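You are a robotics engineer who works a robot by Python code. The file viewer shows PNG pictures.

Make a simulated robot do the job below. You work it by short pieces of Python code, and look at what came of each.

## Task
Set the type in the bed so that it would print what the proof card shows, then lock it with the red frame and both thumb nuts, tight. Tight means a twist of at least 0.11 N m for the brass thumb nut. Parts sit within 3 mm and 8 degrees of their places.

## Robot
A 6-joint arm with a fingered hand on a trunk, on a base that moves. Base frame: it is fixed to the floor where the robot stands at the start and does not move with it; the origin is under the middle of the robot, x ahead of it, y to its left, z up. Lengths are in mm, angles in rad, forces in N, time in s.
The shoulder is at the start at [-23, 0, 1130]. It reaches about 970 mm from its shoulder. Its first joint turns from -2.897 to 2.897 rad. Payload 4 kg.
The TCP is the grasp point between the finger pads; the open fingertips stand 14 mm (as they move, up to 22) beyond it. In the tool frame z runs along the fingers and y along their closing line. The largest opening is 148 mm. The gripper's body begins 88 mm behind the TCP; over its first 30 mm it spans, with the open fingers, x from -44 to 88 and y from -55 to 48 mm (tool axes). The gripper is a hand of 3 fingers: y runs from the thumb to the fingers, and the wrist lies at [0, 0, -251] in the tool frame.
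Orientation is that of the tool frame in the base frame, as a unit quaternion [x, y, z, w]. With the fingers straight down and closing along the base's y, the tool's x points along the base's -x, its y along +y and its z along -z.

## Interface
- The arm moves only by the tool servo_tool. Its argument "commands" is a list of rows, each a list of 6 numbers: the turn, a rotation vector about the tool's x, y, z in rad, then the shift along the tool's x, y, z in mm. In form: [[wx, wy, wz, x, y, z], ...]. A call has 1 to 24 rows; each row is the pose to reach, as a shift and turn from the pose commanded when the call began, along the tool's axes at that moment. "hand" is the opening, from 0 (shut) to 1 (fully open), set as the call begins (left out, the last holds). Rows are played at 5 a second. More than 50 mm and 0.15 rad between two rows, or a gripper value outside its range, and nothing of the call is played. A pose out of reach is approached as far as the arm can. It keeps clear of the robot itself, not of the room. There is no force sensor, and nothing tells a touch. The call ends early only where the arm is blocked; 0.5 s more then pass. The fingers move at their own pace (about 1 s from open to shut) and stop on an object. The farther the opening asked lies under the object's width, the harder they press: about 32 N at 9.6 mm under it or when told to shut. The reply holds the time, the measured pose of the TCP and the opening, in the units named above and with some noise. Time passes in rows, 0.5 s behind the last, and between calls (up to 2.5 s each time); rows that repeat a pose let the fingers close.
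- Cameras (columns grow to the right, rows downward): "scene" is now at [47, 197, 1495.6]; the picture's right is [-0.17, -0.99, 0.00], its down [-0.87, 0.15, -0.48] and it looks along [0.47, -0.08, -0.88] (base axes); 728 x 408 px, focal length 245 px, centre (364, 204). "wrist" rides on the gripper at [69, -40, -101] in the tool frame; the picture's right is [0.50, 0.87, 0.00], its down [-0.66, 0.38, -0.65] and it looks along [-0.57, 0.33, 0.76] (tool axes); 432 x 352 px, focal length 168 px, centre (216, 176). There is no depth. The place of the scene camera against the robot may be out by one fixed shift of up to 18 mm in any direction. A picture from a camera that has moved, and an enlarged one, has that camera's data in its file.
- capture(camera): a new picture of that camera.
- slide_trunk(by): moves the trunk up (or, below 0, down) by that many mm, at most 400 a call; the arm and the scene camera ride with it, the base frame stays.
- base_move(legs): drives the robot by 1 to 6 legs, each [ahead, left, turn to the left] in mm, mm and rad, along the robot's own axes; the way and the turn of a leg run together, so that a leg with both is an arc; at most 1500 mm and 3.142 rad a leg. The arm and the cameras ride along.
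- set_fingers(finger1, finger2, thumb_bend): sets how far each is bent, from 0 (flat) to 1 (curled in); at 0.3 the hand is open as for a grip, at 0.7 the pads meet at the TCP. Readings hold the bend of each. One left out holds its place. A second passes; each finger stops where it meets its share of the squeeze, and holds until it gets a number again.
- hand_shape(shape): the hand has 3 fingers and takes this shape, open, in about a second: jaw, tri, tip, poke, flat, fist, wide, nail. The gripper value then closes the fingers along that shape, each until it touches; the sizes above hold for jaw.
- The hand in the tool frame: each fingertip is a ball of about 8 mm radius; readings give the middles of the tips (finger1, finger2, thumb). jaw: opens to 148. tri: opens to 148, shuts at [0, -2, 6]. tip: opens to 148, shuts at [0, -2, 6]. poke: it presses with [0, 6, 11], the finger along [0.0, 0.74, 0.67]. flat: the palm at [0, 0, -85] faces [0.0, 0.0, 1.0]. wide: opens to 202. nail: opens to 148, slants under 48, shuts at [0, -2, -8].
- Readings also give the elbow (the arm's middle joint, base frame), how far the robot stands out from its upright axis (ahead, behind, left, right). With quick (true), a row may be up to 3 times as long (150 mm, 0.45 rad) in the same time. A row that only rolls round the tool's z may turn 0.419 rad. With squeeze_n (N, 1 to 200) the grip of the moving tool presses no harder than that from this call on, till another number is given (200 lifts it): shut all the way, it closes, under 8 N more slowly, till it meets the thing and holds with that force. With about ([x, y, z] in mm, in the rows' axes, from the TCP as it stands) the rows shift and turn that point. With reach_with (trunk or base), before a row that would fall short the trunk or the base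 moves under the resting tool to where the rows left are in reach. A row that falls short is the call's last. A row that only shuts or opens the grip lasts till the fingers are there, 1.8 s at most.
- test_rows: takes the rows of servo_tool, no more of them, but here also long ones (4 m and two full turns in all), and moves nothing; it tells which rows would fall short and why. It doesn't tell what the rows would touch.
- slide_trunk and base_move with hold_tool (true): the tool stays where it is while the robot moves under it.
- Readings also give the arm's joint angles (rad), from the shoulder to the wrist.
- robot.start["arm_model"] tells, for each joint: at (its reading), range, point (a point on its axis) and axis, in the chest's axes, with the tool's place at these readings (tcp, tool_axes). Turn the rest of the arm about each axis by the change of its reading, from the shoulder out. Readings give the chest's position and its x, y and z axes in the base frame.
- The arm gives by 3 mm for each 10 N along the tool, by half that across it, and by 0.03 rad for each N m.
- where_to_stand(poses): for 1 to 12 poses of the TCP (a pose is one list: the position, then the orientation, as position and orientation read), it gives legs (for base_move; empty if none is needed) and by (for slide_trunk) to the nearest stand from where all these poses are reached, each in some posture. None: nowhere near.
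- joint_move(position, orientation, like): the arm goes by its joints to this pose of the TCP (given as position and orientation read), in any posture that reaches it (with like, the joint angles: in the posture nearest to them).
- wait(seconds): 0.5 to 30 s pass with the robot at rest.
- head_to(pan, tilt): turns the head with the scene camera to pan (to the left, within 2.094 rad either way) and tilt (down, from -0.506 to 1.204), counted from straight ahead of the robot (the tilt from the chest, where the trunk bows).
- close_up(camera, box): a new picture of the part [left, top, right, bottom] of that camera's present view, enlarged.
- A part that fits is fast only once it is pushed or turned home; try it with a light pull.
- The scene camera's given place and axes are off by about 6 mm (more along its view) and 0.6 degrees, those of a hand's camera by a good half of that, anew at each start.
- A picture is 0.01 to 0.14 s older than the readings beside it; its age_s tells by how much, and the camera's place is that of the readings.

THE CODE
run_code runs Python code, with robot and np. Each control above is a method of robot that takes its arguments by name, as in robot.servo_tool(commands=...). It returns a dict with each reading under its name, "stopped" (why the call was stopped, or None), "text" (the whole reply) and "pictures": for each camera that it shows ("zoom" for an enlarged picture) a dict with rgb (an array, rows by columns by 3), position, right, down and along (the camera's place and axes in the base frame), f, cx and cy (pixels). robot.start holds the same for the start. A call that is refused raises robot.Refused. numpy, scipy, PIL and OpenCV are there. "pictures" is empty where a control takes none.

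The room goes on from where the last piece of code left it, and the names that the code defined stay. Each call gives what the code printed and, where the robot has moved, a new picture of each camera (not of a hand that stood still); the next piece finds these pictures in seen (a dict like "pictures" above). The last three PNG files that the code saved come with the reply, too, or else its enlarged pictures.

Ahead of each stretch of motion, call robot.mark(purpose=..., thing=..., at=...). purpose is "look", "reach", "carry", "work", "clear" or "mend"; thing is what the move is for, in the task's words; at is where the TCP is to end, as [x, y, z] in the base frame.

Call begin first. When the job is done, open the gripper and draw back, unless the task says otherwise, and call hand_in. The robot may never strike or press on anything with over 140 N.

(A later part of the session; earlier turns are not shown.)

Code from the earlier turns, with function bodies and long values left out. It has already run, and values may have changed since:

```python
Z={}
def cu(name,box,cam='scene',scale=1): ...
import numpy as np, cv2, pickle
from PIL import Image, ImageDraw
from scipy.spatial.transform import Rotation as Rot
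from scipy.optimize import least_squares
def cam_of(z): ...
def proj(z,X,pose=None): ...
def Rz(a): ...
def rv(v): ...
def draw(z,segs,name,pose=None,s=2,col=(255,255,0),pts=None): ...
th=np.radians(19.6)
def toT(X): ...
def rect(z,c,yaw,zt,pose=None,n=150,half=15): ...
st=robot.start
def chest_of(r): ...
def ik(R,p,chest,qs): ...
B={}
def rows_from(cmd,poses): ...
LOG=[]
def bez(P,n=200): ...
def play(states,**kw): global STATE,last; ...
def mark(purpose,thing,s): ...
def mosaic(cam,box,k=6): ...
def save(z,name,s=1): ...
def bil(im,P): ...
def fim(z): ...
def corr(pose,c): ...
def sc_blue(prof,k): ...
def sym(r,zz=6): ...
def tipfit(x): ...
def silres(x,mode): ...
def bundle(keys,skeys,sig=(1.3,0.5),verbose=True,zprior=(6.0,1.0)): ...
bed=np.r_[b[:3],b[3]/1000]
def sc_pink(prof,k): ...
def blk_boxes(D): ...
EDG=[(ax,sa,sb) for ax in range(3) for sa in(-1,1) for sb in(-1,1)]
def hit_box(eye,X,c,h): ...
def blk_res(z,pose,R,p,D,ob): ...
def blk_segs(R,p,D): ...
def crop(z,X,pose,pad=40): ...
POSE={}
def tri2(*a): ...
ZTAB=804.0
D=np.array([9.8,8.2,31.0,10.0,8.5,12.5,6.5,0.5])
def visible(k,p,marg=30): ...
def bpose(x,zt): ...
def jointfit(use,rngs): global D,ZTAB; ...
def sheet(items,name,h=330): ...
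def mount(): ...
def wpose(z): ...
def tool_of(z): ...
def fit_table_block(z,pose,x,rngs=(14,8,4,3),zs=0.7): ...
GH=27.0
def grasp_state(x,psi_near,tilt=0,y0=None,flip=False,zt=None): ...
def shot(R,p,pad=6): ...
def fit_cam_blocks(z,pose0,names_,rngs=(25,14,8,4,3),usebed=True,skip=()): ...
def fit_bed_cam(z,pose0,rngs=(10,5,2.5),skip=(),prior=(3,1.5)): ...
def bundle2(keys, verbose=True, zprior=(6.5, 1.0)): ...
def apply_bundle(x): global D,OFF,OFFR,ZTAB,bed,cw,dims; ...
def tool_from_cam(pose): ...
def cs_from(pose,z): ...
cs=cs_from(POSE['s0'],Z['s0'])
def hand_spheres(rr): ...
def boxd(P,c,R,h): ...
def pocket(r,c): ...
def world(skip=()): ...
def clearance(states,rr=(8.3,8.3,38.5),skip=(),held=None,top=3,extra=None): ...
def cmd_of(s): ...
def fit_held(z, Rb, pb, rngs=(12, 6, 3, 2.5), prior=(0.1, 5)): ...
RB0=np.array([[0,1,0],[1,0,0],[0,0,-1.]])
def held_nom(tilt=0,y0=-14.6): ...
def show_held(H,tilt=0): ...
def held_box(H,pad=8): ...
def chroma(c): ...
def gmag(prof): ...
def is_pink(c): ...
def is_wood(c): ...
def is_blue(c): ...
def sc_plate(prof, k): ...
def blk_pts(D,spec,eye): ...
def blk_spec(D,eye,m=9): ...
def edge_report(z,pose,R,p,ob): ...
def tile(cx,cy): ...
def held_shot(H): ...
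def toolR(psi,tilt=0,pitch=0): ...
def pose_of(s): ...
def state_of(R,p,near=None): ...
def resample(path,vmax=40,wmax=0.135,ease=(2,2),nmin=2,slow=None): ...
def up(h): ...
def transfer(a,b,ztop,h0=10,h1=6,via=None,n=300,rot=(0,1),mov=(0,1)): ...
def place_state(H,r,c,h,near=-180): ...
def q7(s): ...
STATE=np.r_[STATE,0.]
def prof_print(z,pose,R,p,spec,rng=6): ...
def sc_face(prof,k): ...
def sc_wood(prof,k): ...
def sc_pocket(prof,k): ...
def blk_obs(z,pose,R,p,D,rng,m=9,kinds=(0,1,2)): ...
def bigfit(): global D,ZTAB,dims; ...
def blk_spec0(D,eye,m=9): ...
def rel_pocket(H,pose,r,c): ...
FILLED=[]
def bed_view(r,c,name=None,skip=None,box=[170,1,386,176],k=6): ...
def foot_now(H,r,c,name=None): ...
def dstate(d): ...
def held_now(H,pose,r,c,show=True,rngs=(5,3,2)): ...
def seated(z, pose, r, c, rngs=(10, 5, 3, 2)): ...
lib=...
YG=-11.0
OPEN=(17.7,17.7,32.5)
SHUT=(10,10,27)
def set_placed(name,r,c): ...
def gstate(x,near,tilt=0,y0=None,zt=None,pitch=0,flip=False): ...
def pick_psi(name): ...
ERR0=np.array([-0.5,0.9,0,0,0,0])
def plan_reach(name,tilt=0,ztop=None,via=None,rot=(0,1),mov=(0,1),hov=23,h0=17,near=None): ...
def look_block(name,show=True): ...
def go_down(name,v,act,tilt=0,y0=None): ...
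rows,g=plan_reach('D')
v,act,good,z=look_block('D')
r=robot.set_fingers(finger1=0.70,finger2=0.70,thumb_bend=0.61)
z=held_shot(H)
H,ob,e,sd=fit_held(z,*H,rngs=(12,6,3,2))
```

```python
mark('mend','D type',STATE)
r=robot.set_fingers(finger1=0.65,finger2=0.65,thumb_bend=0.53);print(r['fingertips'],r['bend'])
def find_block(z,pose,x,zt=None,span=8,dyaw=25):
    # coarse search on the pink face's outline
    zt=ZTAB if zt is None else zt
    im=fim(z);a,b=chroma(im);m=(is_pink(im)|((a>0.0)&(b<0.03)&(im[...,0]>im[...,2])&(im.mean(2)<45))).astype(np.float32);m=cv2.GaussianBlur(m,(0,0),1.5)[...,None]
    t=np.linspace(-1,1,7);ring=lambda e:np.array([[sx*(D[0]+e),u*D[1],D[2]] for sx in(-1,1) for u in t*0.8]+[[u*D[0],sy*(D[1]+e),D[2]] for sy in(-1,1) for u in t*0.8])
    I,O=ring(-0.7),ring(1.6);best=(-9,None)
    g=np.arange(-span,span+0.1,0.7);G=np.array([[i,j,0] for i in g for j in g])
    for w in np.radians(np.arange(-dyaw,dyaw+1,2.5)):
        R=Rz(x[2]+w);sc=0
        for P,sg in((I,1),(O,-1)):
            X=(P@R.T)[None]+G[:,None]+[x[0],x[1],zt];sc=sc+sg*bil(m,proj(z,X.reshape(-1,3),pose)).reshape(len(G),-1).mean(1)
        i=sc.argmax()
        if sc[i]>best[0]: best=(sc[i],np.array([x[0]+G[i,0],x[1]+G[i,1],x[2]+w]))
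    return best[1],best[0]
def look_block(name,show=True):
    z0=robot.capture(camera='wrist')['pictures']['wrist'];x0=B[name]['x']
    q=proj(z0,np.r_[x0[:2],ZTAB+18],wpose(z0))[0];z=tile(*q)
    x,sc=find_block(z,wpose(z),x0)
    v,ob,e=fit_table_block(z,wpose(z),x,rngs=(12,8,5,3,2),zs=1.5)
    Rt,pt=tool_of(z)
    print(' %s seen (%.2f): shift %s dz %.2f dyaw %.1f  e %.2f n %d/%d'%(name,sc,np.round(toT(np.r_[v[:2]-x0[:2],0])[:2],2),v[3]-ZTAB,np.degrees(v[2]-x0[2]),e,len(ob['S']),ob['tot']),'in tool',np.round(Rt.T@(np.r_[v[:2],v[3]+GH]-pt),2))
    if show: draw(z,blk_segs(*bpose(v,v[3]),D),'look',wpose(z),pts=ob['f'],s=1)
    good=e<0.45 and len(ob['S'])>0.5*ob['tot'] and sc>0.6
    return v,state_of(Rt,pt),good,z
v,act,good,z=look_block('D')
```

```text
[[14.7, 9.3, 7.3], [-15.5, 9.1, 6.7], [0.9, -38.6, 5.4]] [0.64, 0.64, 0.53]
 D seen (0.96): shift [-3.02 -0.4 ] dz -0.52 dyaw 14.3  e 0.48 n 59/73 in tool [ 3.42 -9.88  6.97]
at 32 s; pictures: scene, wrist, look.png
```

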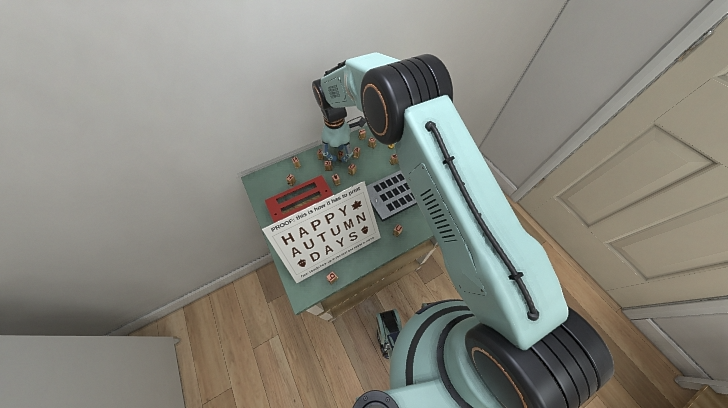

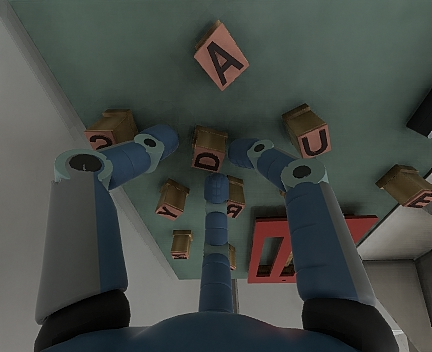

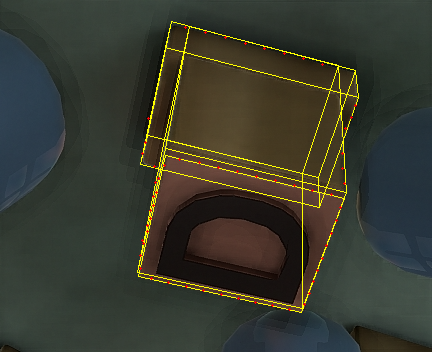

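```python
B['D']['x']=v[:3]
err=act-STATE;err[4:]=0
g=gstate(v[:3],STATE[3],0,y0=-15.3,zt=v[3],pitch=3)
rows=resample(bez([STATE,g-err]),vmax=5,ease=(0,1));print(rows,q7(g),clearance(rows+err,(17.7,17.7,38.5),top=4))
mark('mend','D type',g);r=play(rows)
r=robot.set_fingers(finger1=0.70,finger2=0.70);print(r['fingertips'],r['bend'])
v,act,good,z=look_block('D')
```

```text
[[625.574 -15.504 832.397 -28.31    0.      1.2  ]
 [622.197 -16.774 831.699 -22.422   0.      2.4  ]
 [620.508 -17.409 831.35  -19.479   0.      3.   ]] -162.11417690826693 [(-0.1, 'R', 1, 9), (3.3, 'D', 0, 0), (8.7, 'U1', 2, 2), (15.9, 'table', 2, 0)]
[[8.2, 3.5, 7.0], [-7.1, 4.4, 5.9], [0.9, -38.6, 5.4]] [0.69, 0.7, 0.53]
 D seen (0.98): shift [ 0.11 -0.43] dz -0.90 dyaw 0.3  e 0.23 n 48/72 in tool [ -0.2  -14.68   5.5 ]
at 34 s; pictures: scene, wrist, look.png
```

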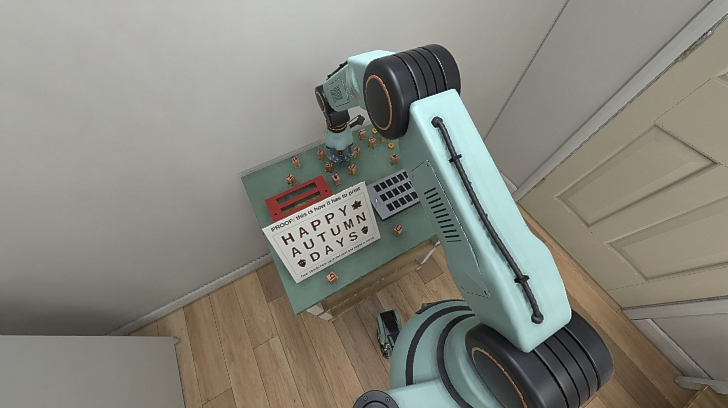

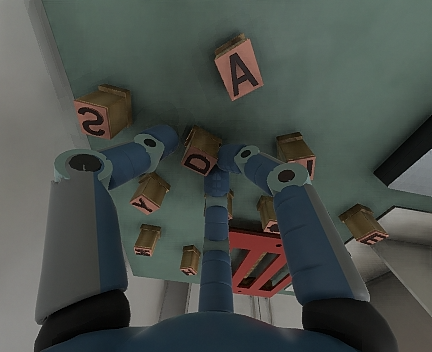

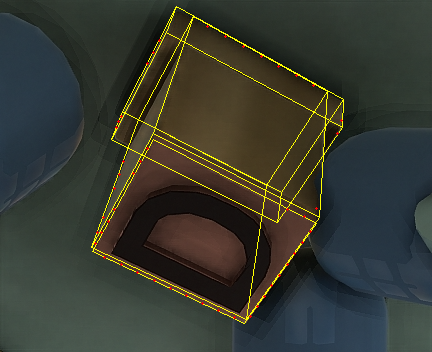

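```python
r=robot.set_fingers(thumb_bend=0.61);print(r['fingertips'],r['bend'],r['finger_gap'])
def held_nom(tilt=0,y0=-14.6,pitch=0):
    R=rv([0,-np.radians(tilt),0])@rv([-np.radians(pitch),0,0])@RB0;return R,np.array([0,y0,6])-R@[0,0,GH]
H=held_nom(0,-11.5,1);z=held_shot(H);H,ob,e,sd=fit_held(z,*H,rngs=(12,6,3,2));print('after',show_held(H),e,len(ob['S']));draw(z,[],'h',mount(),pts=ob['f'],s=2)
z0=robot.capture(camera='wrist')['pictures']['wrist']
def glyph(name,n=420):
    x=B[name]['x'];q=proj(z0,np.r_[x[:2],ZTAB+25],wpose(z0))[0];z=tile(*q)
    v,ob,e=fit_table_block(z,wpose(z),find_block(z,wpose(z),x,span=5,dyaw=5)[0],rngs=(12,8,5,3,2),zs=1.5);print(name,v-np.r_[x,ZTAB],e)
    return rect(z,v[:2],v[2],v[3]+D[2]+1.0,wpose(z),n=n,half=12)
t=glyph('S');Image.fromarray(np.hstack([t,t[::-1,::-1],((t.astype(int)+t[::-1,::-1])//2).astype(np.uint8)])).save('S.png')
```

```text
[[7.5, 6.3, 7.5], [-7.6, 6.3, 6.0], [0.2, -26.5, 6.2]] [0.69, 0.69, 0.6] 18.8
after grip pt [ -0.407 -11.087   5.453] foot [-0.503  3.211 -0.549] rot(deg; about length,width,up) [-0.204  0.64   0.259] 0.1384034706502231 63
S [ 0.201  0.105 -0.    -1.217] 0.3712849440614133
at 35 s; pictures: scene, wrist, h.png, S.png
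```

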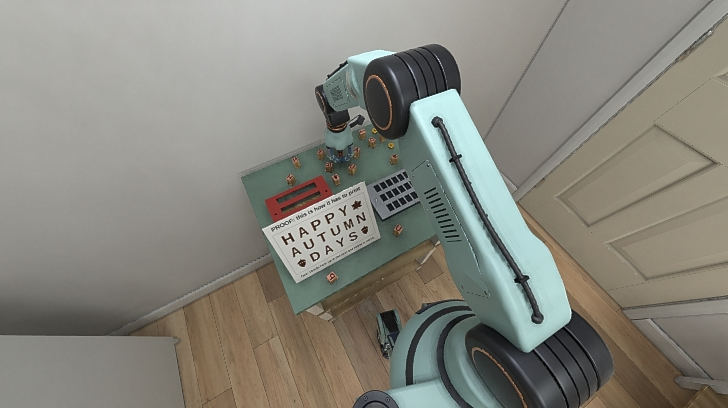

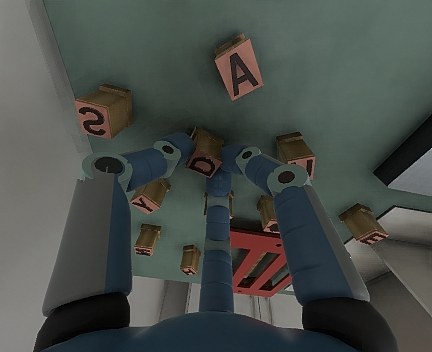

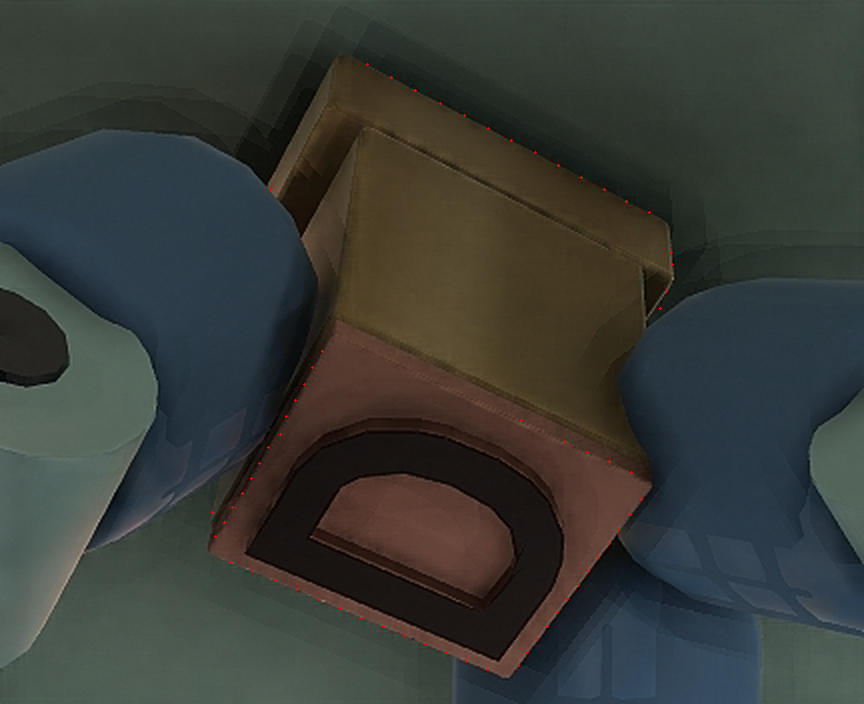

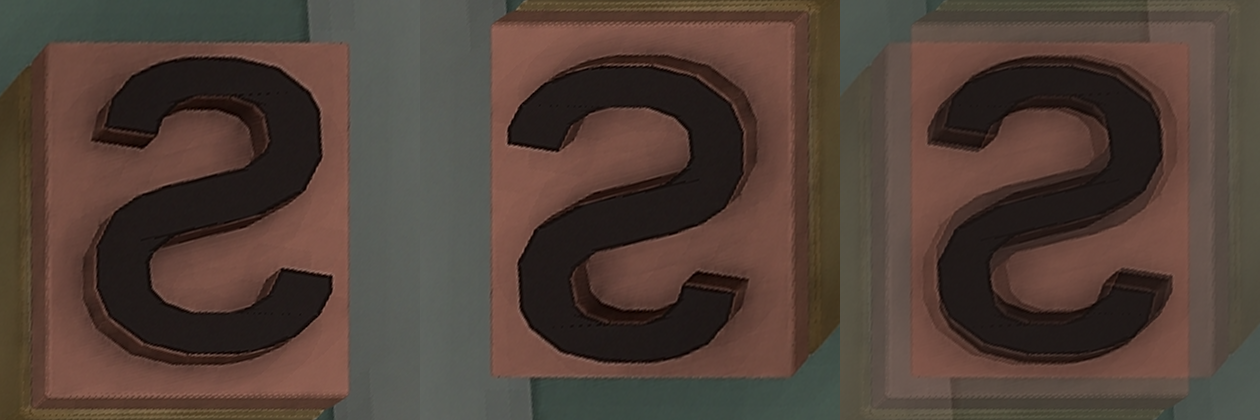

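```python
lib=r'''
DATA=[]
def plan_carry(name,H,r,c,ztop=None,via=None,rot=(0,1),mov=(0,1),hov=4.5,h0=14,h1=24):
    tgt=place_state(H,r,c,hov)-ERR0
    path=transfer(STATE,tgt,ztop or 892,h0=h0,h1=h1,via=via,rot=rot,mov=mov)
    rows=resample(path,slow=(9,5,0.8),ease=(1,2))
    k=np.argmax(path[:,2]>STATE[2]+8);k2=len(path)-12
    cl=clearance(path[k:k2:3]+ERR0,SHUT,skip=(name,'table'),held=H,top=4)
    c2=clearance([place_state(H,r,c,d) for d in(20,10,4,0,-4,-7)],SHUT,skip=(name,'table'),top=4)
    print(name,'to',(r,c),np.round(tgt,1),'rows',len(rows),'\n path',cl,'\n down',c2)
    t=robot.test_rows(commands=rows_from(pose_of(STATE),[pose_of(s) for s in list(rows[np.unique(np.linspace(0,len(rows)-1,20).astype(int))])]))['text'].split('\n')[0];print(' ',t)
    return rows,(cl[0][0]>3 and 'every row' in t)
def bed_view(r,c,name=None,skip=None,box=[170,1,386,176],k=6):
    z=mosaic('wrist',box,k=k)
    sk=list(FILLED)+[(r,c)] if skip is None else skip
    cc,ob,e=fit_bed_cam(z,wpose(z),(18,8,4,2.5),skip=sk,prior=(10,5))
    pose=corr(wpose(z),cc)
    if name: Z[name]=z;POSE[name]=pose
    return z,pose,len(ob['e']),e
def foot_now(H,r,c,name=None):
    z,pose,n_,e=bed_view(r,c,name);p,w=rel_pocket(H,pose,r,c);act=state_of(*tool_from_cam(pose))
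    DATA.append((len(LOG),STATE.copy(),act))
    print(' bed n %d e %.2f'%(n_,e),'err',np.round(act-STATE,2),'foot',np.round(p,2),np.round(w,2));return p,w,pose
def held_now(H,show=True,rngs=(8,5,3,2)):
    z=held_shot(H);H2,ob,e,sd=fit_held(z,*H,rngs=rngs)
    nf=[sum(1 for s in ob['S'] if s[:2]==(0,EDG.index(k))) for k in((0,1,-1),(1,-1,-1))]
    print(' held',show_held(H2),'e %.2f n %d'%(e,len(ob['S'])),nf)
    if show: draw(z,[],'h',mount(),pts=ob['f'],s=2)
    return H2,z,(e<0.3 and nf[0]>=8 and nf[1]>=4)
'''
open('lib10.py','w').write(lib);exec(lib)
np.set_printoptions(precision=2)
rows,ok=plan_carry('D',H,0,1)
if ok:
    mark('carry','D type',place_state(H,0,1,-8));r=play(rows)
    H,z,good=held_now(H);p,w,pose=foot_now(H,0,1)
```

```text
D to (0, 1) [ 383.9 -154.8  856.7 -180.8    0.2   -0.6] rows 27 
 path [(6.9, 'ac1', 100, 39), (11.7, 'R', 0, 9), (18.8, 'U1', 0, 2), (28.1, 'A2', 18, 38)] 
 down [(-1.7, 'ac1', 4, 7), (10.0, 'bed', 5, 14), (24.5, 'stud-1', 5, 9), (69.0, 'A3', 5, 16)]
  every row is in reach
 held grip pt [ -0.28 -11.59   5.19] foot [-0.45  2.89 -0.81] rot(deg; about length,width,up) [-0.36  0.25  0.09] e 0.09 n 74 [13, 8]
 bed n 224 e 0.09 err [ 0.17  0.81 -0.22  0.01  0.12  0.05] foot [0.31 0.04 4.55] [-0.03 -0.33 -0.16]
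at 41 s; pictures: scene, wrist, h.png
```

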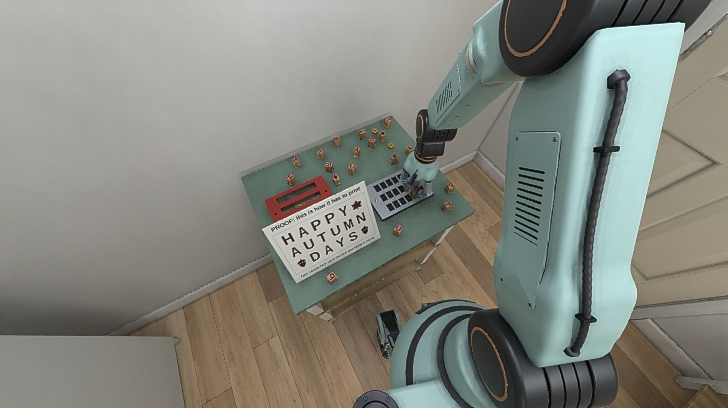

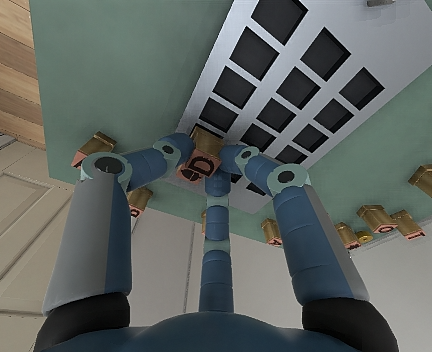

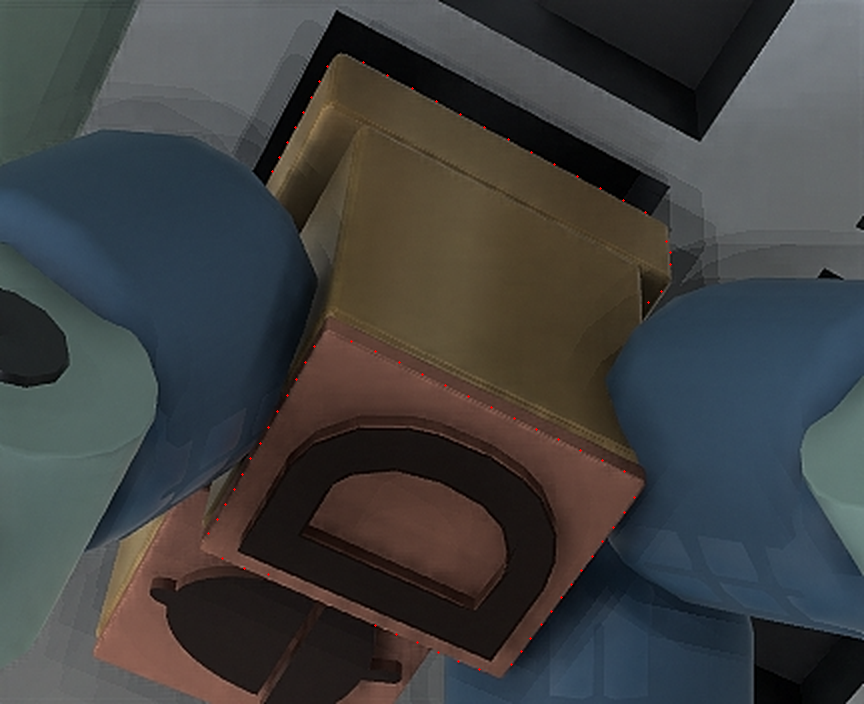

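```python
lib=r'''
def face_shift(H,save_as=None):
    """how far the held block's face has moved in the wrist picture, in mm across the view"""
    z=held_shot(H);pose=mount();d=np.zeros(2)
    for rng in(16,8,3):
        zz=dict(z);zz['fl']=fim(z);zz['cx']=z['cx']+d[0];zz['cy']=z['cy']+d[1]
        ob=blk_obs(zz,pose,*H,D,rng,m=11,kinds=(2,));r0=blk_res(zz,pose,*H,D,ob)
        s=least_squares(lambda e:r0+ob['n']@e,np.zeros(2),loss='soft_l1',f_scale=0.4);d+=s.x
    if save_as: save(z,save_as,2)
    return d*0.115,len(ob['S'])
def lower(p,z_to,v=3.0,gain=1.0,yaw=0):
    d=np.array([-p[0]*gain,-p[1]*gain,z_to-p[2]]);n=max(1,int(np.ceil(-d[2]/v)))
    S0=STATE.copy();rows=[]
    for i in range(1,n+1):
        f=min(1,(i/n)*(-d[2])/max(p[2]-1.5,0.1)) if p[2]>1.5 else 1
        rows.append(S0+dstate([d[0]*f,d[1]*f,d[2]*i/n])+np.array([0,0,0,-yaw*f,0,0]))
    return play(rows)
'''
open('lib11.py','w').write(lib);exec(lib)
r=lower(p,-2.5,v=2.5);print(r['fingertips'])
p,w,pose=foot_now(H,0,1);print(face_shift(H,'h'))
```

```text
[[7.2, 4.4, 5.5], [-7.0, 5.0, 5.6], [0.2, -26.5, 6.2]]
 bed n 216 e 0.11 err [ 0.48  0.91 -0.01  0.03  0.11  0.04] foot [ 0.32  0.09 -2.29] [-0.04 -0.34 -0.14]
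(array([-0.04,  0.04]), 44)
at 42 s; pictures: scene, wrist, h.png
```

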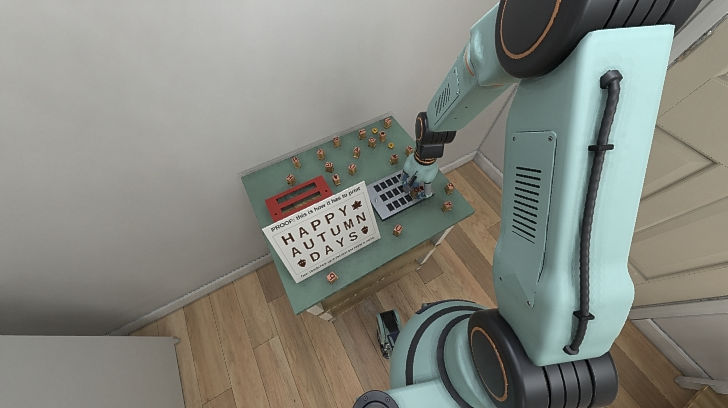

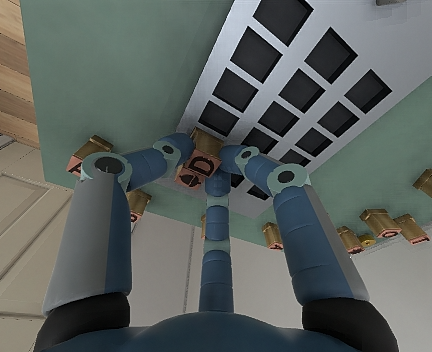

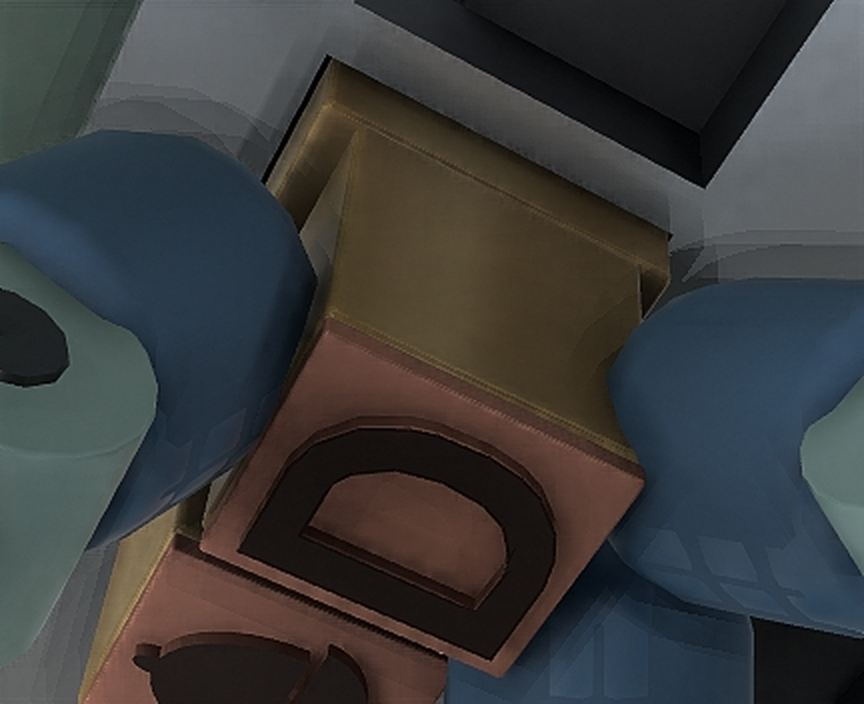

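```python
def finish(name,label,H,p,r,c,depth=-7.6,thumb=0.58):
    rr=lower([p[0]*0.5,p[1]*0.5,p[2]],depth,v=3)
    mark('clear',label,STATE+up(25))
    rr=robot.set_fingers(finger1=0.655,finger2=0.655,thumb_bend=thumb);print(' open',rr['fingertips'],rr['bend'])
    p,w,pose=foot_now(H,r,c);z=held_shot(H);save(z,'rel',2)
    s=seated(z,pose,r,c);print(' seated',*s)
    if abs(s[0][5]+8.3)<0.7: set_placed(name,r,c);return True
    return False
finish('D','D type',H,p,0,1)
z=cu('sx',[305,108,426,176]);ps=corr(cam_of(z),cs)
for n_ in['R','U1','A2','S','Y2']:
    v,ob,e=fit_table_block(z,ps,B[n_]['x'],(6,3,2),zs=0.05);print(n_,v[:3]-B[n_]['x'],e)
OPEN=(17,17,32);YG=-14.9
for n_ in['A3','A1','A2']:
    g=gstate(B[n_]['x'],pick_psi(n_),0,pitch=2.5);print(n_,g,q7(g),clearance([g],(8.3,8.3,37),skip=(n_,'table')))
```

```text
open [[16.0, 8.1, 6.4], [-15.4, 7.8, 6.4], [0.0, -32.1, 6.0]] [0.65, 0.65, 0.57]
 bed n 204 e 0.12 err [-0.11  1.36  0.67  0.03  0.1   0.04] foot [-0.44  0.49 -6.93] [-0.05 -0.35 -0.14]
 seated [-0.47 -0.26 -0.56 -0.02 -0.3  -8.47] 48 0.13
sx 6.00 times; it has an f, cx and cy of its own 1472.5 355.0 576.0
R [-2.7  -1.99  0.1 ] 0.9799639988225647
U1 [0.17 0.09 0.  ] 0.08818794700336527
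A2 [ 0.17  0.05 -0.  ] 0.0826291611171916
S [ 0.35  0.11 -0.  ] 0.07245368732367542
Y2 [0.25 0.16 0.  ] 0.049775323633032956
A3 [ 292.08 -206.85  831.65 -103.1     0.      2.5 ] -109.71220843893067 [(27.1, 'ac1', 0, 11), (27.3, 'bed', 0, 9), (36.0, 'D', 0, 11)]
A1 [ 548.66 -244.12  831.65 -175.19    0.      2.5 ] -28.15991894398408 [(25.3, 'nutA', 0, 1), (29.1, 'M', 0, 2), (34.3, 'bed', 0, 15)]
A2 [ 629.86  -90.74  831.65 -232.06    0.      2.5 ] 42.823926806941614 [(18.2, 'O', 0, 9), (26.2, 'U1', 0, 16), (36.4, 'T', 0, 2)]
at 44 s; pictures: scene, wrist, rel.png, sx.png
```

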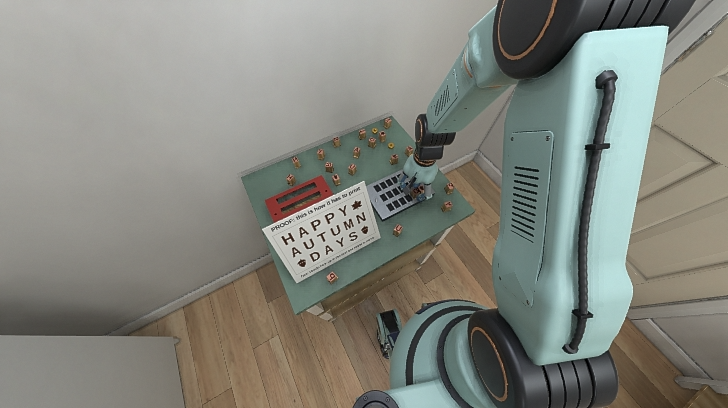

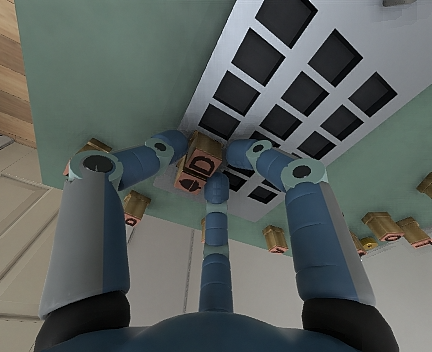

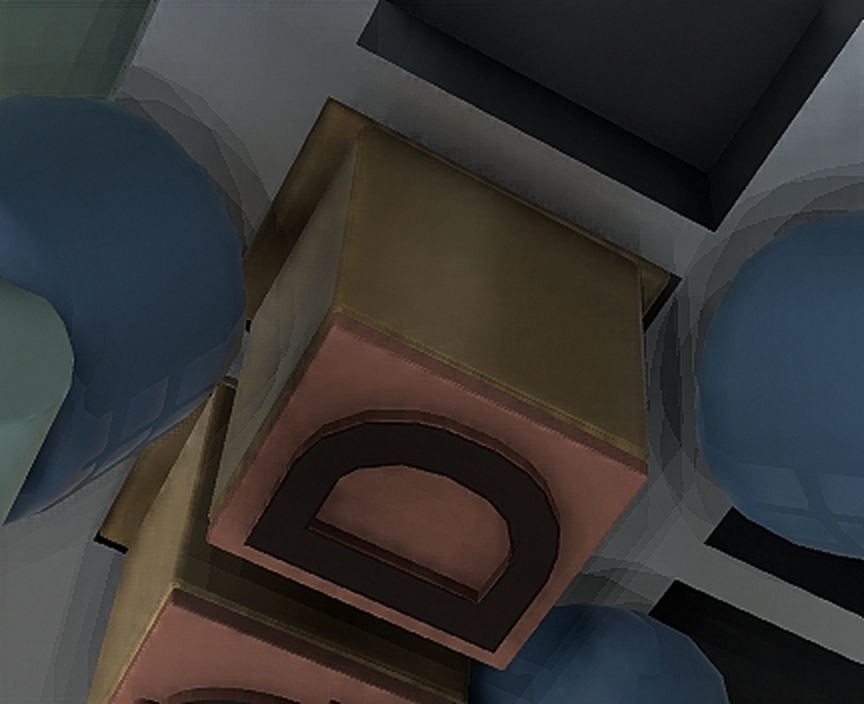

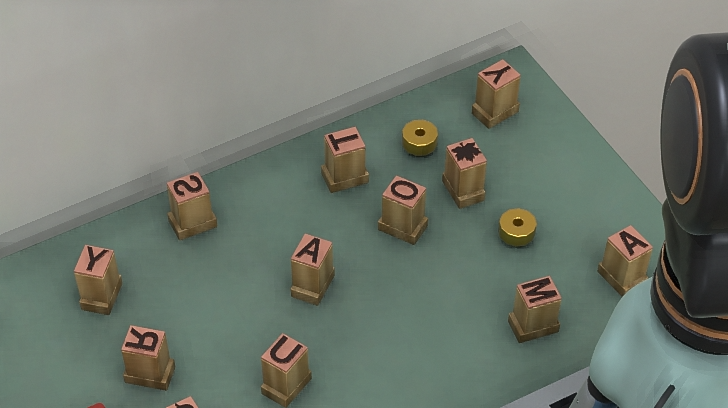

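```python
x,sc=find_block(z,ps,B['R']['x'],span=10,dyaw=30);v,ob,e=fit_table_block(z,ps,x,(4,3,2),zs=0.05);print('R moved',toT(np.r_[(v[:2]-B['R']['x'][:2]),0]),np.degrees(v[2]-B['R']['x'][2]),e);R_start=B['R']['x'].copy();B['R']['x']=v[:3]
lib=r'''
PRE=(8.3,8.3,37.8);PITCH=2.5;YD=-16.7;YG=-14.8
def plan_reach(name,tilt=0,ztop=None,via=None,rot=(0,1),mov=(0,1),hov=23,h0=17,near=None,pitch=None):
    pitch=PITCH if pitch is None else pitch
    g=gstate(B[name]['x'],pick_psi(name) if near is None else near,tilt,y0=YD,pitch=pitch);h=g+up(hov)-ERR0
    path=transfer(STATE,h,ztop or 882,h0=h0,h1=1,via=via,rot=rot,mov=mov)
    rows=resample(path,slow=(9,12,0.8),ease=(1,2))
    k=np.argmax(path[:,2]>STATE[2]+16);c1=clearance(path[k::3]+ERR0,OPEN,top=4)
    c2=clearance([g+up(d) for d in(0,5,10,15,23)],PRE,skip=(name,),top=4)
    print(name,'grasp',np.round(g,1),'q7 %.0f'%q7(g),'rows',len(rows),'\n path',c1,'\n down',c2)
    t=robot.test_rows(commands=rows_from(pose_of(STATE),[pose_of(s) for s in list(rows[np.unique(np.linspace(0,len(rows)-1,20).astype(int))])+[g]]))['text'].split('\n')[0];print(' ',t)
    return rows,g,(c1[0][0]>3 and c2[0][0]>2.5 and 'every row' in t)
def pick(name,label,rows,g):
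    """go to the block, shape the fingers, measure, go down, close the thumb"""
    tilt,pitch=g[4:]
    mark('reach',label,g)
    if rows is not None:
        play(rows);robot.set_fingers(finger1=0.70,finger2=0.70,thumb_bend=0.535)
    v,act,good,z=look_block(name)
    if not good or np.linalg.norm(v[:2]-B[name]['x'][:2])>4: print('CHECK THE BLOCK');return None
    B[name]['x']=v[:3];err=act-STATE;err[4:]=0
    g1=gstate(v[:3],STATE[3],tilt,y0=YD,zt=v[3],pitch=pitch)-err;g2=gstate(v[:3],STATE[3],tilt,y0=YG,zt=v[3],pitch=pitch)-err
    play(resample(bez([STATE,g1+up(19),g1+up(10),g1+up(2),g1,g2]),vmax=8,ease=(1,2)))
    v,act,good,z=look_block(name,show=False);Rt,pt=pose_of(act);o=Rt.T@(np.r_[v[:2],v[3]+GH]-pt)-[0,YG,6]
    if not good: print('CHECK THE BLOCK');return None
    if abs(o[0])>1.3 or not -1.3<o[1]<1.0 or abs(o[2])>1.4:
        play([STATE+np.r_[toT(Rt@o),0,0,0]]);v,act,good,z=look_block(name,show=False)
    r=robot.set_fingers(thumb_bend=0.61);print(' shut',r['fingertips'],r['finger_gap'])
    H=held_nom(tilt,-11.5,pitch-2.5);z=held_shot(H);H,ob,e,sd=fit_held(z,*H,rngs=(14,8,5,3,2));print(' grip',show_held(H,tilt),'e %.2f n %d'%(e,len(ob['S'])))
    draw(z,[],'grip',mount(),pts=ob['f'],s=1)
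    if e>0.4 or len(ob['S'])<45: print('CHECK THE GRIP');return None
    return H
def show_held(H,tilt=None):
    R,p=H;R0,p0=held_nom(0)
    return 'grip pt %s rot %s'%(np.round(p+R@[0,0,GH],2),np.round(np.degrees(Rot.from_matrix(R0.T@R).as_rotvec()),2))
ERRB=np.array([0.3,0.9,0,0,0,0])
def plan_carry(name,H,r,c,ztop=None,via=None,rot=(0,1),mov=(0,1),hov=4.5,h0=14,h1=24):
    tgt=place_state(H,r,c,hov)-ERRB
    path=transfer(STATE,tgt,ztop or 892,h0=h0,h1=h1,via=via,rot=rot,mov=mov)
    rows=resample(path,slow=(9,5,0.8),ease=(1,2))
    k=np.argmax(path[:,2]>STATE[2]+8);k2=len(path)-12
    cl=clearance(path[k:k2:3]+ERRB,SHUT,skip=(name,'table'),held=H,top=4)
    c2=clearance([place_state(H,r,c,d) for d in(30,20,10,4,0,-4,-7)],SHUT,skip=(name,'table'),top=4)
    print(name,'to',(r,c),np.round(tgt,1),'rows',len(rows),'\n path',cl,'\n down',c2)
    t=robot.test_rows(commands=rows_from(pose_of(STATE),[pose_of(s) for s in list(rows[np.unique(np.linspace(0,len(rows)-1,20).astype(int))])]))['text'].split('\n')[0];print(' ',t)
    return rows,(cl[0][0]>3 and 'every row' in t and all(d>3 or n_ in B for d,n_,_,_ in c2))
'''
open('lib12.py','w').write(lib);exec(lib)
rows,g,ok=plan_reach('A1')
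if ok:
    H=pick('A1','A type',rows,g)
    if H is not None:
        rows,ok=plan_carry('A1',H,0,2)
        if ok:
            mark('carry','A type',place_state(H,0,2,-8));r=play(rows)
            H,z,good=held_now(H);p,w,pose=foot_now(H,0,2)
```

```text
R moved [-7.66  0.16  0.  ] -17.131948164275848 0.047972566466416934
A1 grasp [ 550.5 -244.   831.6 -175.2    0.     2.5] q7 -28 rows 9 
 path [(4.6, 'ac1', 0, 7), (5.9, 'D', 0, 7), (9.0, 'A1', 103, 14), (26.1, 'bed', 0, 14)] 
 down [(16.8, 'table', 0, 0), (24.0, 'nutA', 0, 1), (30.1, 'M', 0, 2), (35.0, 'bed', 0, 15)]
  every row is in reach
 A1 seen (0.98): shift [-0.05 -1.8 ] dz -0.52 dyaw -0.3  e 0.22 n 69/72 in tool [ -0.15 -16.96  29.15]
 A1 seen (0.99): shift [-1.34 -0.36] dz -0.15 dyaw -1.4  e 0.18 n 63/73 in tool [  0.18 -14.85   6.57]
 shut [[6.9, 6.4, 7.3], [-7.9, 6.8, 5.7], [0.6, -26.9, 5.9]] 18.9
 grip grip pt [  0.06 -10.9    6.1 ] rot [-0.16 -0.06 -0.81] e 0.18 n 73
A1 to (0, 2) [ 383.2 -132.4  857.2 -179.7    0.2    0.1] rows 11 
 path [(6.9, 'D', 100, 39), (18.0, 'ac1', 75, 36), (29.1, 'bed', 100, 44), (30.8, 'nutA', 0, 1)] 
 down [(-1.8, 'D', 5, 7), (10.8, 'bed', 6, 7), (11.8, 'ac1', 6, 9), (43.0, 'stud-1', 6, 9)]
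  every row is in reach
 held grip pt [ -0.01 -11.21   6.33] rot [ 0.12 -0.9  -0.69] e 0.10 n 76 [13, 10]
 bed n 170 e 0.07 err [-0.22  1.31 -0.15  0.08  0.02  0.27] foot [-0.59  0.46  4.18] [ 0.31 -0.57  0.2 ]
at 53 s; pictures: scene, wrist, look.png, grip.png, h.png
```

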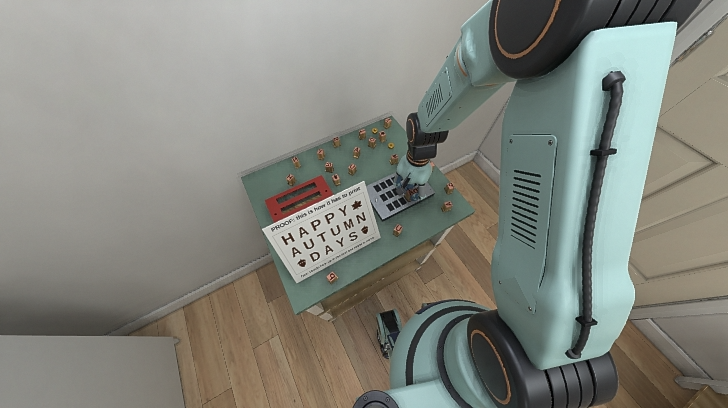

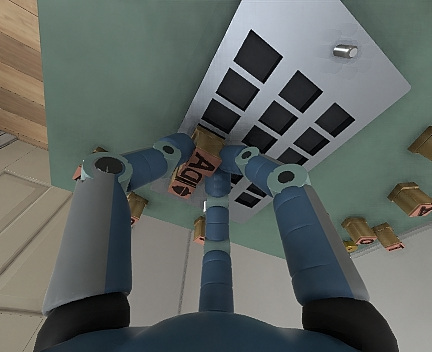

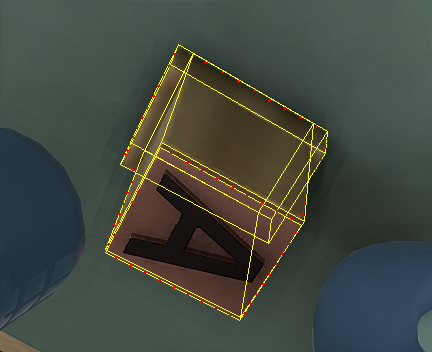

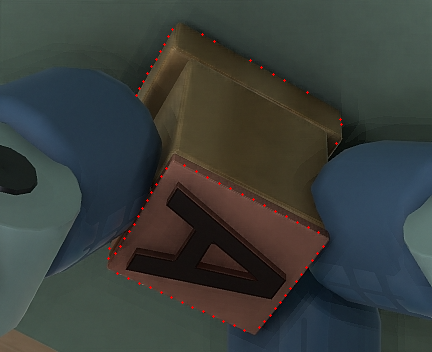

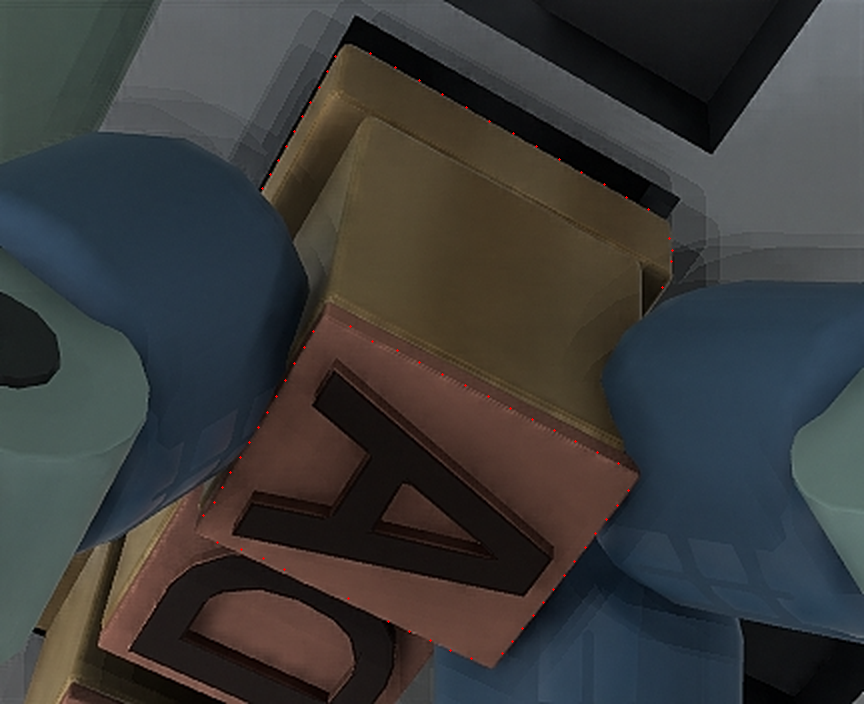

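```python
def insert(name,label,H,p,w,r,c,depth=-7.4,thumb=0.58,tol=0.36,tol2=0.5):
    if max(abs(p[:2]))>tol or abs(w[2])>0.7:
        lower(p,1.5,yaw=w[2] if abs(w[2])>0.5 else 0);p,w,pose=foot_now(H,r,c)
        if max(abs(p[:2]))>tol2: print('NOT LINED UP');return p,w,False
    lower(p,-2.6,v=2.3);p,w,pose=foot_now(H,r,c);d,n_=face_shift(H,'h');print(' face moved',d,n_)
    if np.linalg.norm(d)>0.5 or p[2]>-1.5 or n_<25: print('NOT IN');return p,w,False
    return p,w,finish(name,label,H,p,r,c,depth,thumb)
p,w,done=insert('A1','A type',H,p,w,0,2)
```

```text
bed n 168 e 0.09 err [-0.66  1.61 -0.57  0.07  0.04  0.29] foot [-0.46  0.32  1.08] [ 0.33 -0.55  0.19]
 bed n 166 e 0.08 err [-0.46  0.8  -0.09  0.08  0.03  0.27] foot [ 0.23 -0.81 -2.12] [ 0.32 -0.57  0.2 ]
 face moved [0.05 0.19] 43
 open [[13.4, 8.4, 5.9], [-13.5, 8.9, 5.9], [-0.2, -33.2, 6.1]] [0.65, 0.65, 0.57]
 bed n 160 e 0.09 err [-0.5   0.57  0.44  0.08  0.04  0.27] foot [ 0.07 -0.64 -6.87] [ 0.33 -0.58  0.2 ]
 seated [-0.34 -0.38  0.88  0.09 -0.12 -8.57] 49 0.15
at 56 s; pictures: scene, wrist, h.png, rel.png
```

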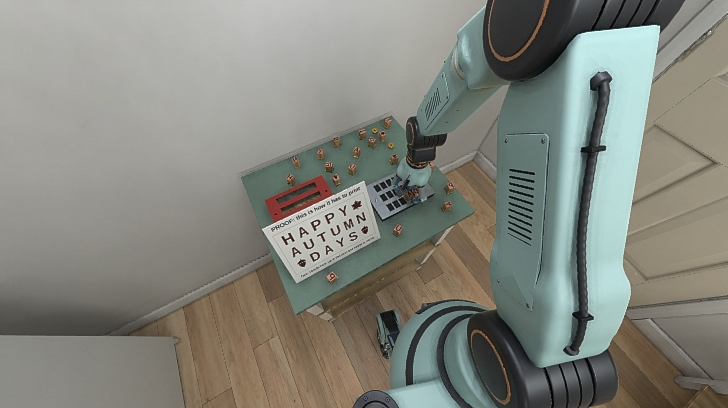

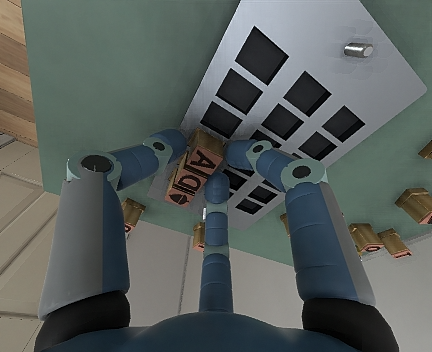

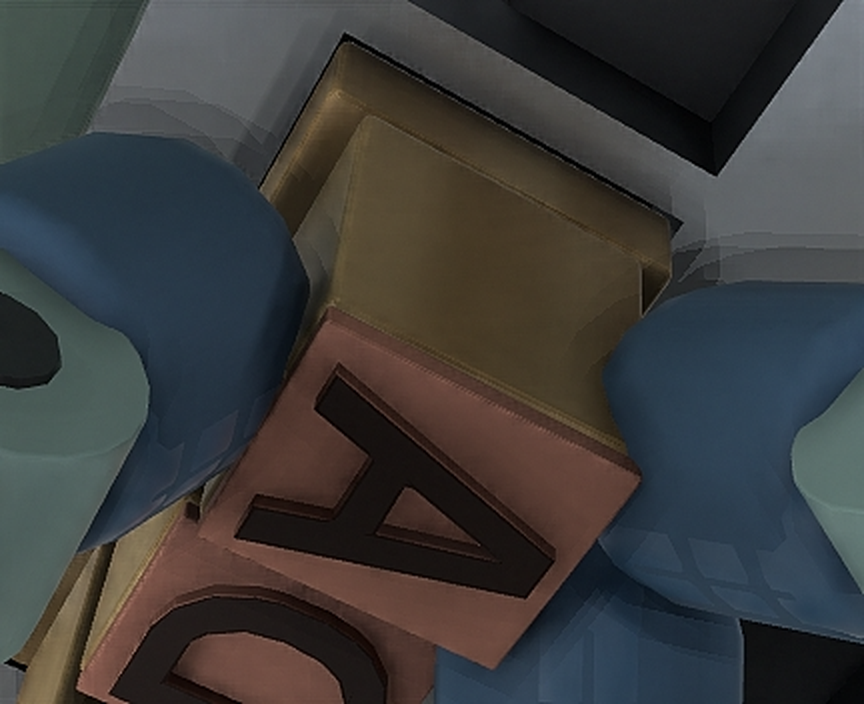

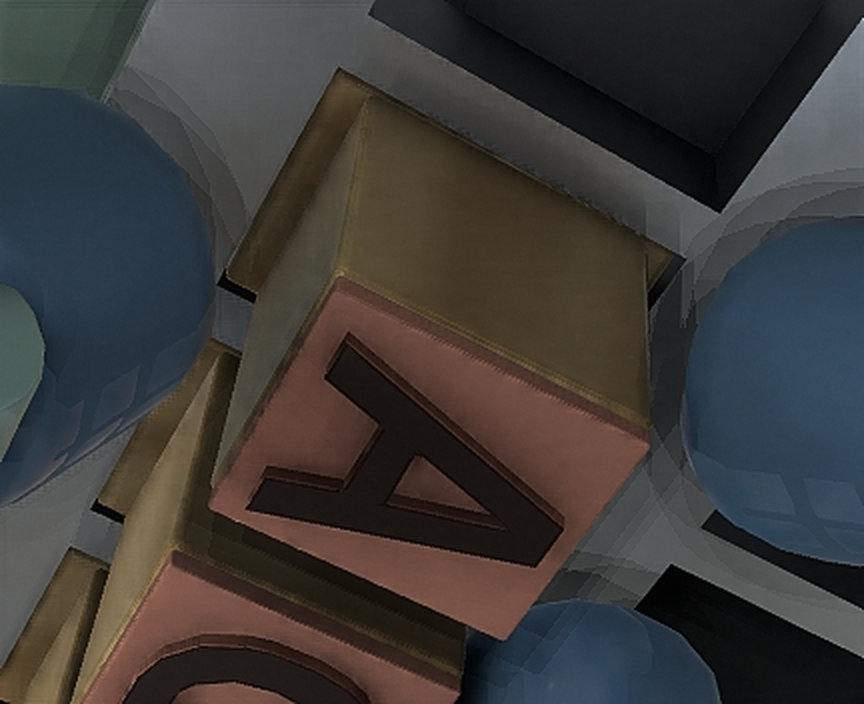

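```python
ERRB=np.array([0.0,1.15,0,0,0,0])
for t in(-7,-9,-11):
    rows,g,ok=plan_reach('Y1',tilt=t);Hn=held_nom(t,-11.3,0);print(ok,clearance([place_state(Hn,0,3,d) for d in(35,20,0,-7)],SHUT,skip=('Y1','table'),top=4))
    print(ik(*pose_of(g),chest_of(st),[0,1.2,0,0.6,0,1.2,-2])[0])
```

```text
Y1 grasp [ 686.4 -235.4  831.5  -82.    -7.     2.5] q7 -117 rows 17 
 path [(6.0, 'D', 0, 7), (7.0, 'A1', 0, 0), (9.0, 'Y1', 103, 14), (16.4, 'ac1', 0, 7)] 
 down [(10.4, 'leaf', 0, 2), (15.8, 'table', 0, 0), (17.2, 'nutB', 0, 7), (25.2, 'wall', 0, 11)]
  every row is in reach
True [(-1.7, 'A1', 3, 7), (9.6, 'bed', 3, 0), (13.9, 'D', 3, 8), (31.4, 'card', 3, 31)]
[-0.01  1.29  0.    0.46  0.02  1.13 -2.06]
Y1 grasp [ 686.2 -235.4  831.5  -82.    -9.     2.5] q7 -118 rows 17 
 path [(6.0, 'D', 0, 7), (7.0, 'A1', 0, 0), (9.0, 'Y1', 103, 14), (16.4, 'ac1', 0, 7)] 
 down [(10.1, 'leaf', 0, 2), (15.6, 'table', 0, 0), (17.4, 'nutB', 0, 7), (27.2, 'wall', 0, 11)]
  every row is in reach
True [(-1.6, 'A1', 3, 7), (9.3, 'bed', 3, 0), (14.4, 'D', 3, 8), (27.8, 'card', 3, 31)]
[ 0.    1.23  0.    0.59  0.04  1.03 -2.07]
Y1 grasp [ 686.  -235.5  831.5  -82.   -11.     2.5] q7 -118 rows 17 
 path [(6.0, 'D', 0, 7), (7.0, 'A1', 0, 0), (9.0, 'Y1', 103, 14), (16.4, 'ac1', 0, 7)] 
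 down [(9.7, 'leaf', 0, 2), (15.3, 'table', 0, 0), (17.5, 'nutB', 0, 7), (29.2, 'wall', 0, 11)]
  every row is in reach
True [(-1.6, 'A1', 3, 7), (8.9, 'bed', 3, 0), (14.8, 'D', 3, 8), (24.3, 'card', 3, 31)]
[ 0.01  1.19  0.    0.69  0.06  0.95 -2.1 ]
at 56 s; pictures: scene, wrist
```

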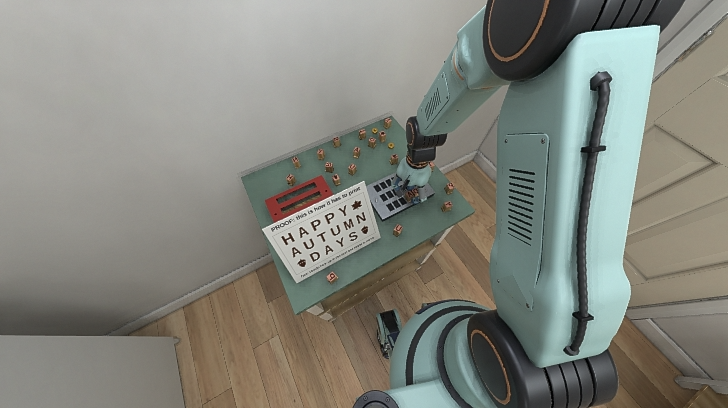

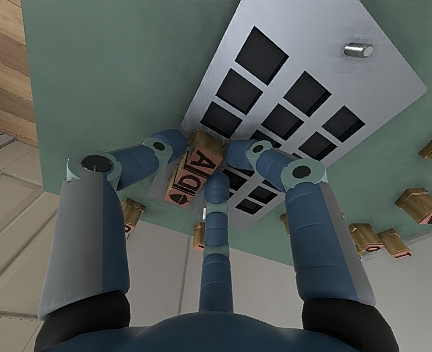

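```python
def fetch(name,label,r,c,tilt=0,rk={},ck={}):
    global H,p,w,pose
    rows,g,ok=plan_reach(name,tilt=tilt,**rk)
    if not ok: print('PLAN NOT OK');return False
    H=pick(name,label,rows,g)
    if H is None: return False
    return carry(name,label,r,c,**ck)
def carry(name,label,r,c,**ck):
    global H,p,w,pose
    rows,ok=plan_carry(name,H,r,c,**ck)
    if not ok: print('CARRY NOT OK');return False
    mark('carry',label,place_state(H,r,c,-8));play(rows)
    H2,z,good=held_now(H)
    if not good: print('CHECK HELD');H=H2;return False
    H=H2;p,w,pose=foot_now(H,r,c);return True
ok=fetch('Y1','Y type',0,3,tilt=-8)
```

```text
Y1 grasp [ 686.3 -235.4  831.5  -82.    -8.     2.5] q7 -117 rows 17 
 path [(6.0, 'D', 0, 7), (7.0, 'A1', 0, 0), (9.0, 'Y1', 103, 14), (16.4, 'ac1', 0, 7)] 
 down [(10.2, 'leaf', 0, 2), (15.7, 'table', 0, 0), (17.3, 'nutB', 0, 7), (26.2, 'wall', 0, 11)]
  every row is in reach
 Y1 seen (0.98): shift [ 1.21 -1.6 ] dz -1.58 dyaw -0.5  e 0.29 n 64/72 in tool [  3.93 -15.55  29.67]
 Y1 seen (0.99): shift [-0.62  2.18] dz -0.07 dyaw 0.1  e 0.29 n 67/73 in tool [ -1.16 -15.93   5.22]
 shut [[8.4, 6.5, 6.5], [-7.4, 4.8, 6.0], [0.2, -27.6, 6.5]] 18.8
 grip grip pt [ -0.38 -11.33   5.36] rot [ 7.44 -1.5   0.76] e 0.11 n 80
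Y1 to (0, 3) [ 384.3 -109.3  856.1 -181.4   -7.5    1.4] rows 19 
 path [(6.9, 'A1', 100, 39), (13.8, 'leaf', 0, 2), (20.5, 'D', 83, 36), (23.1, 'nutB', 0, 7)] 
 down [(-1.7, 'A1', 5, 7), (8.4, 'bed', 6, 0), (13.8, 'D', 6, 8), (27.7, 'card', 6, 31)]
  every row is in reach
 held grip pt [ -0.59 -11.77   5.2 ] rot [ 7.29 -2.73  0.84] e 0.17 n 76 [13, 12]
 bed n 117 e 0.07 err [-0.14  0.23 -0.19  0.19 -0.05  0.19] foot [-0.09 -1.24  4.56] [-0.21 -1.03  0.35]
at 68 s; pictures: scene, wrist, look.png, grip.png, h.png
```

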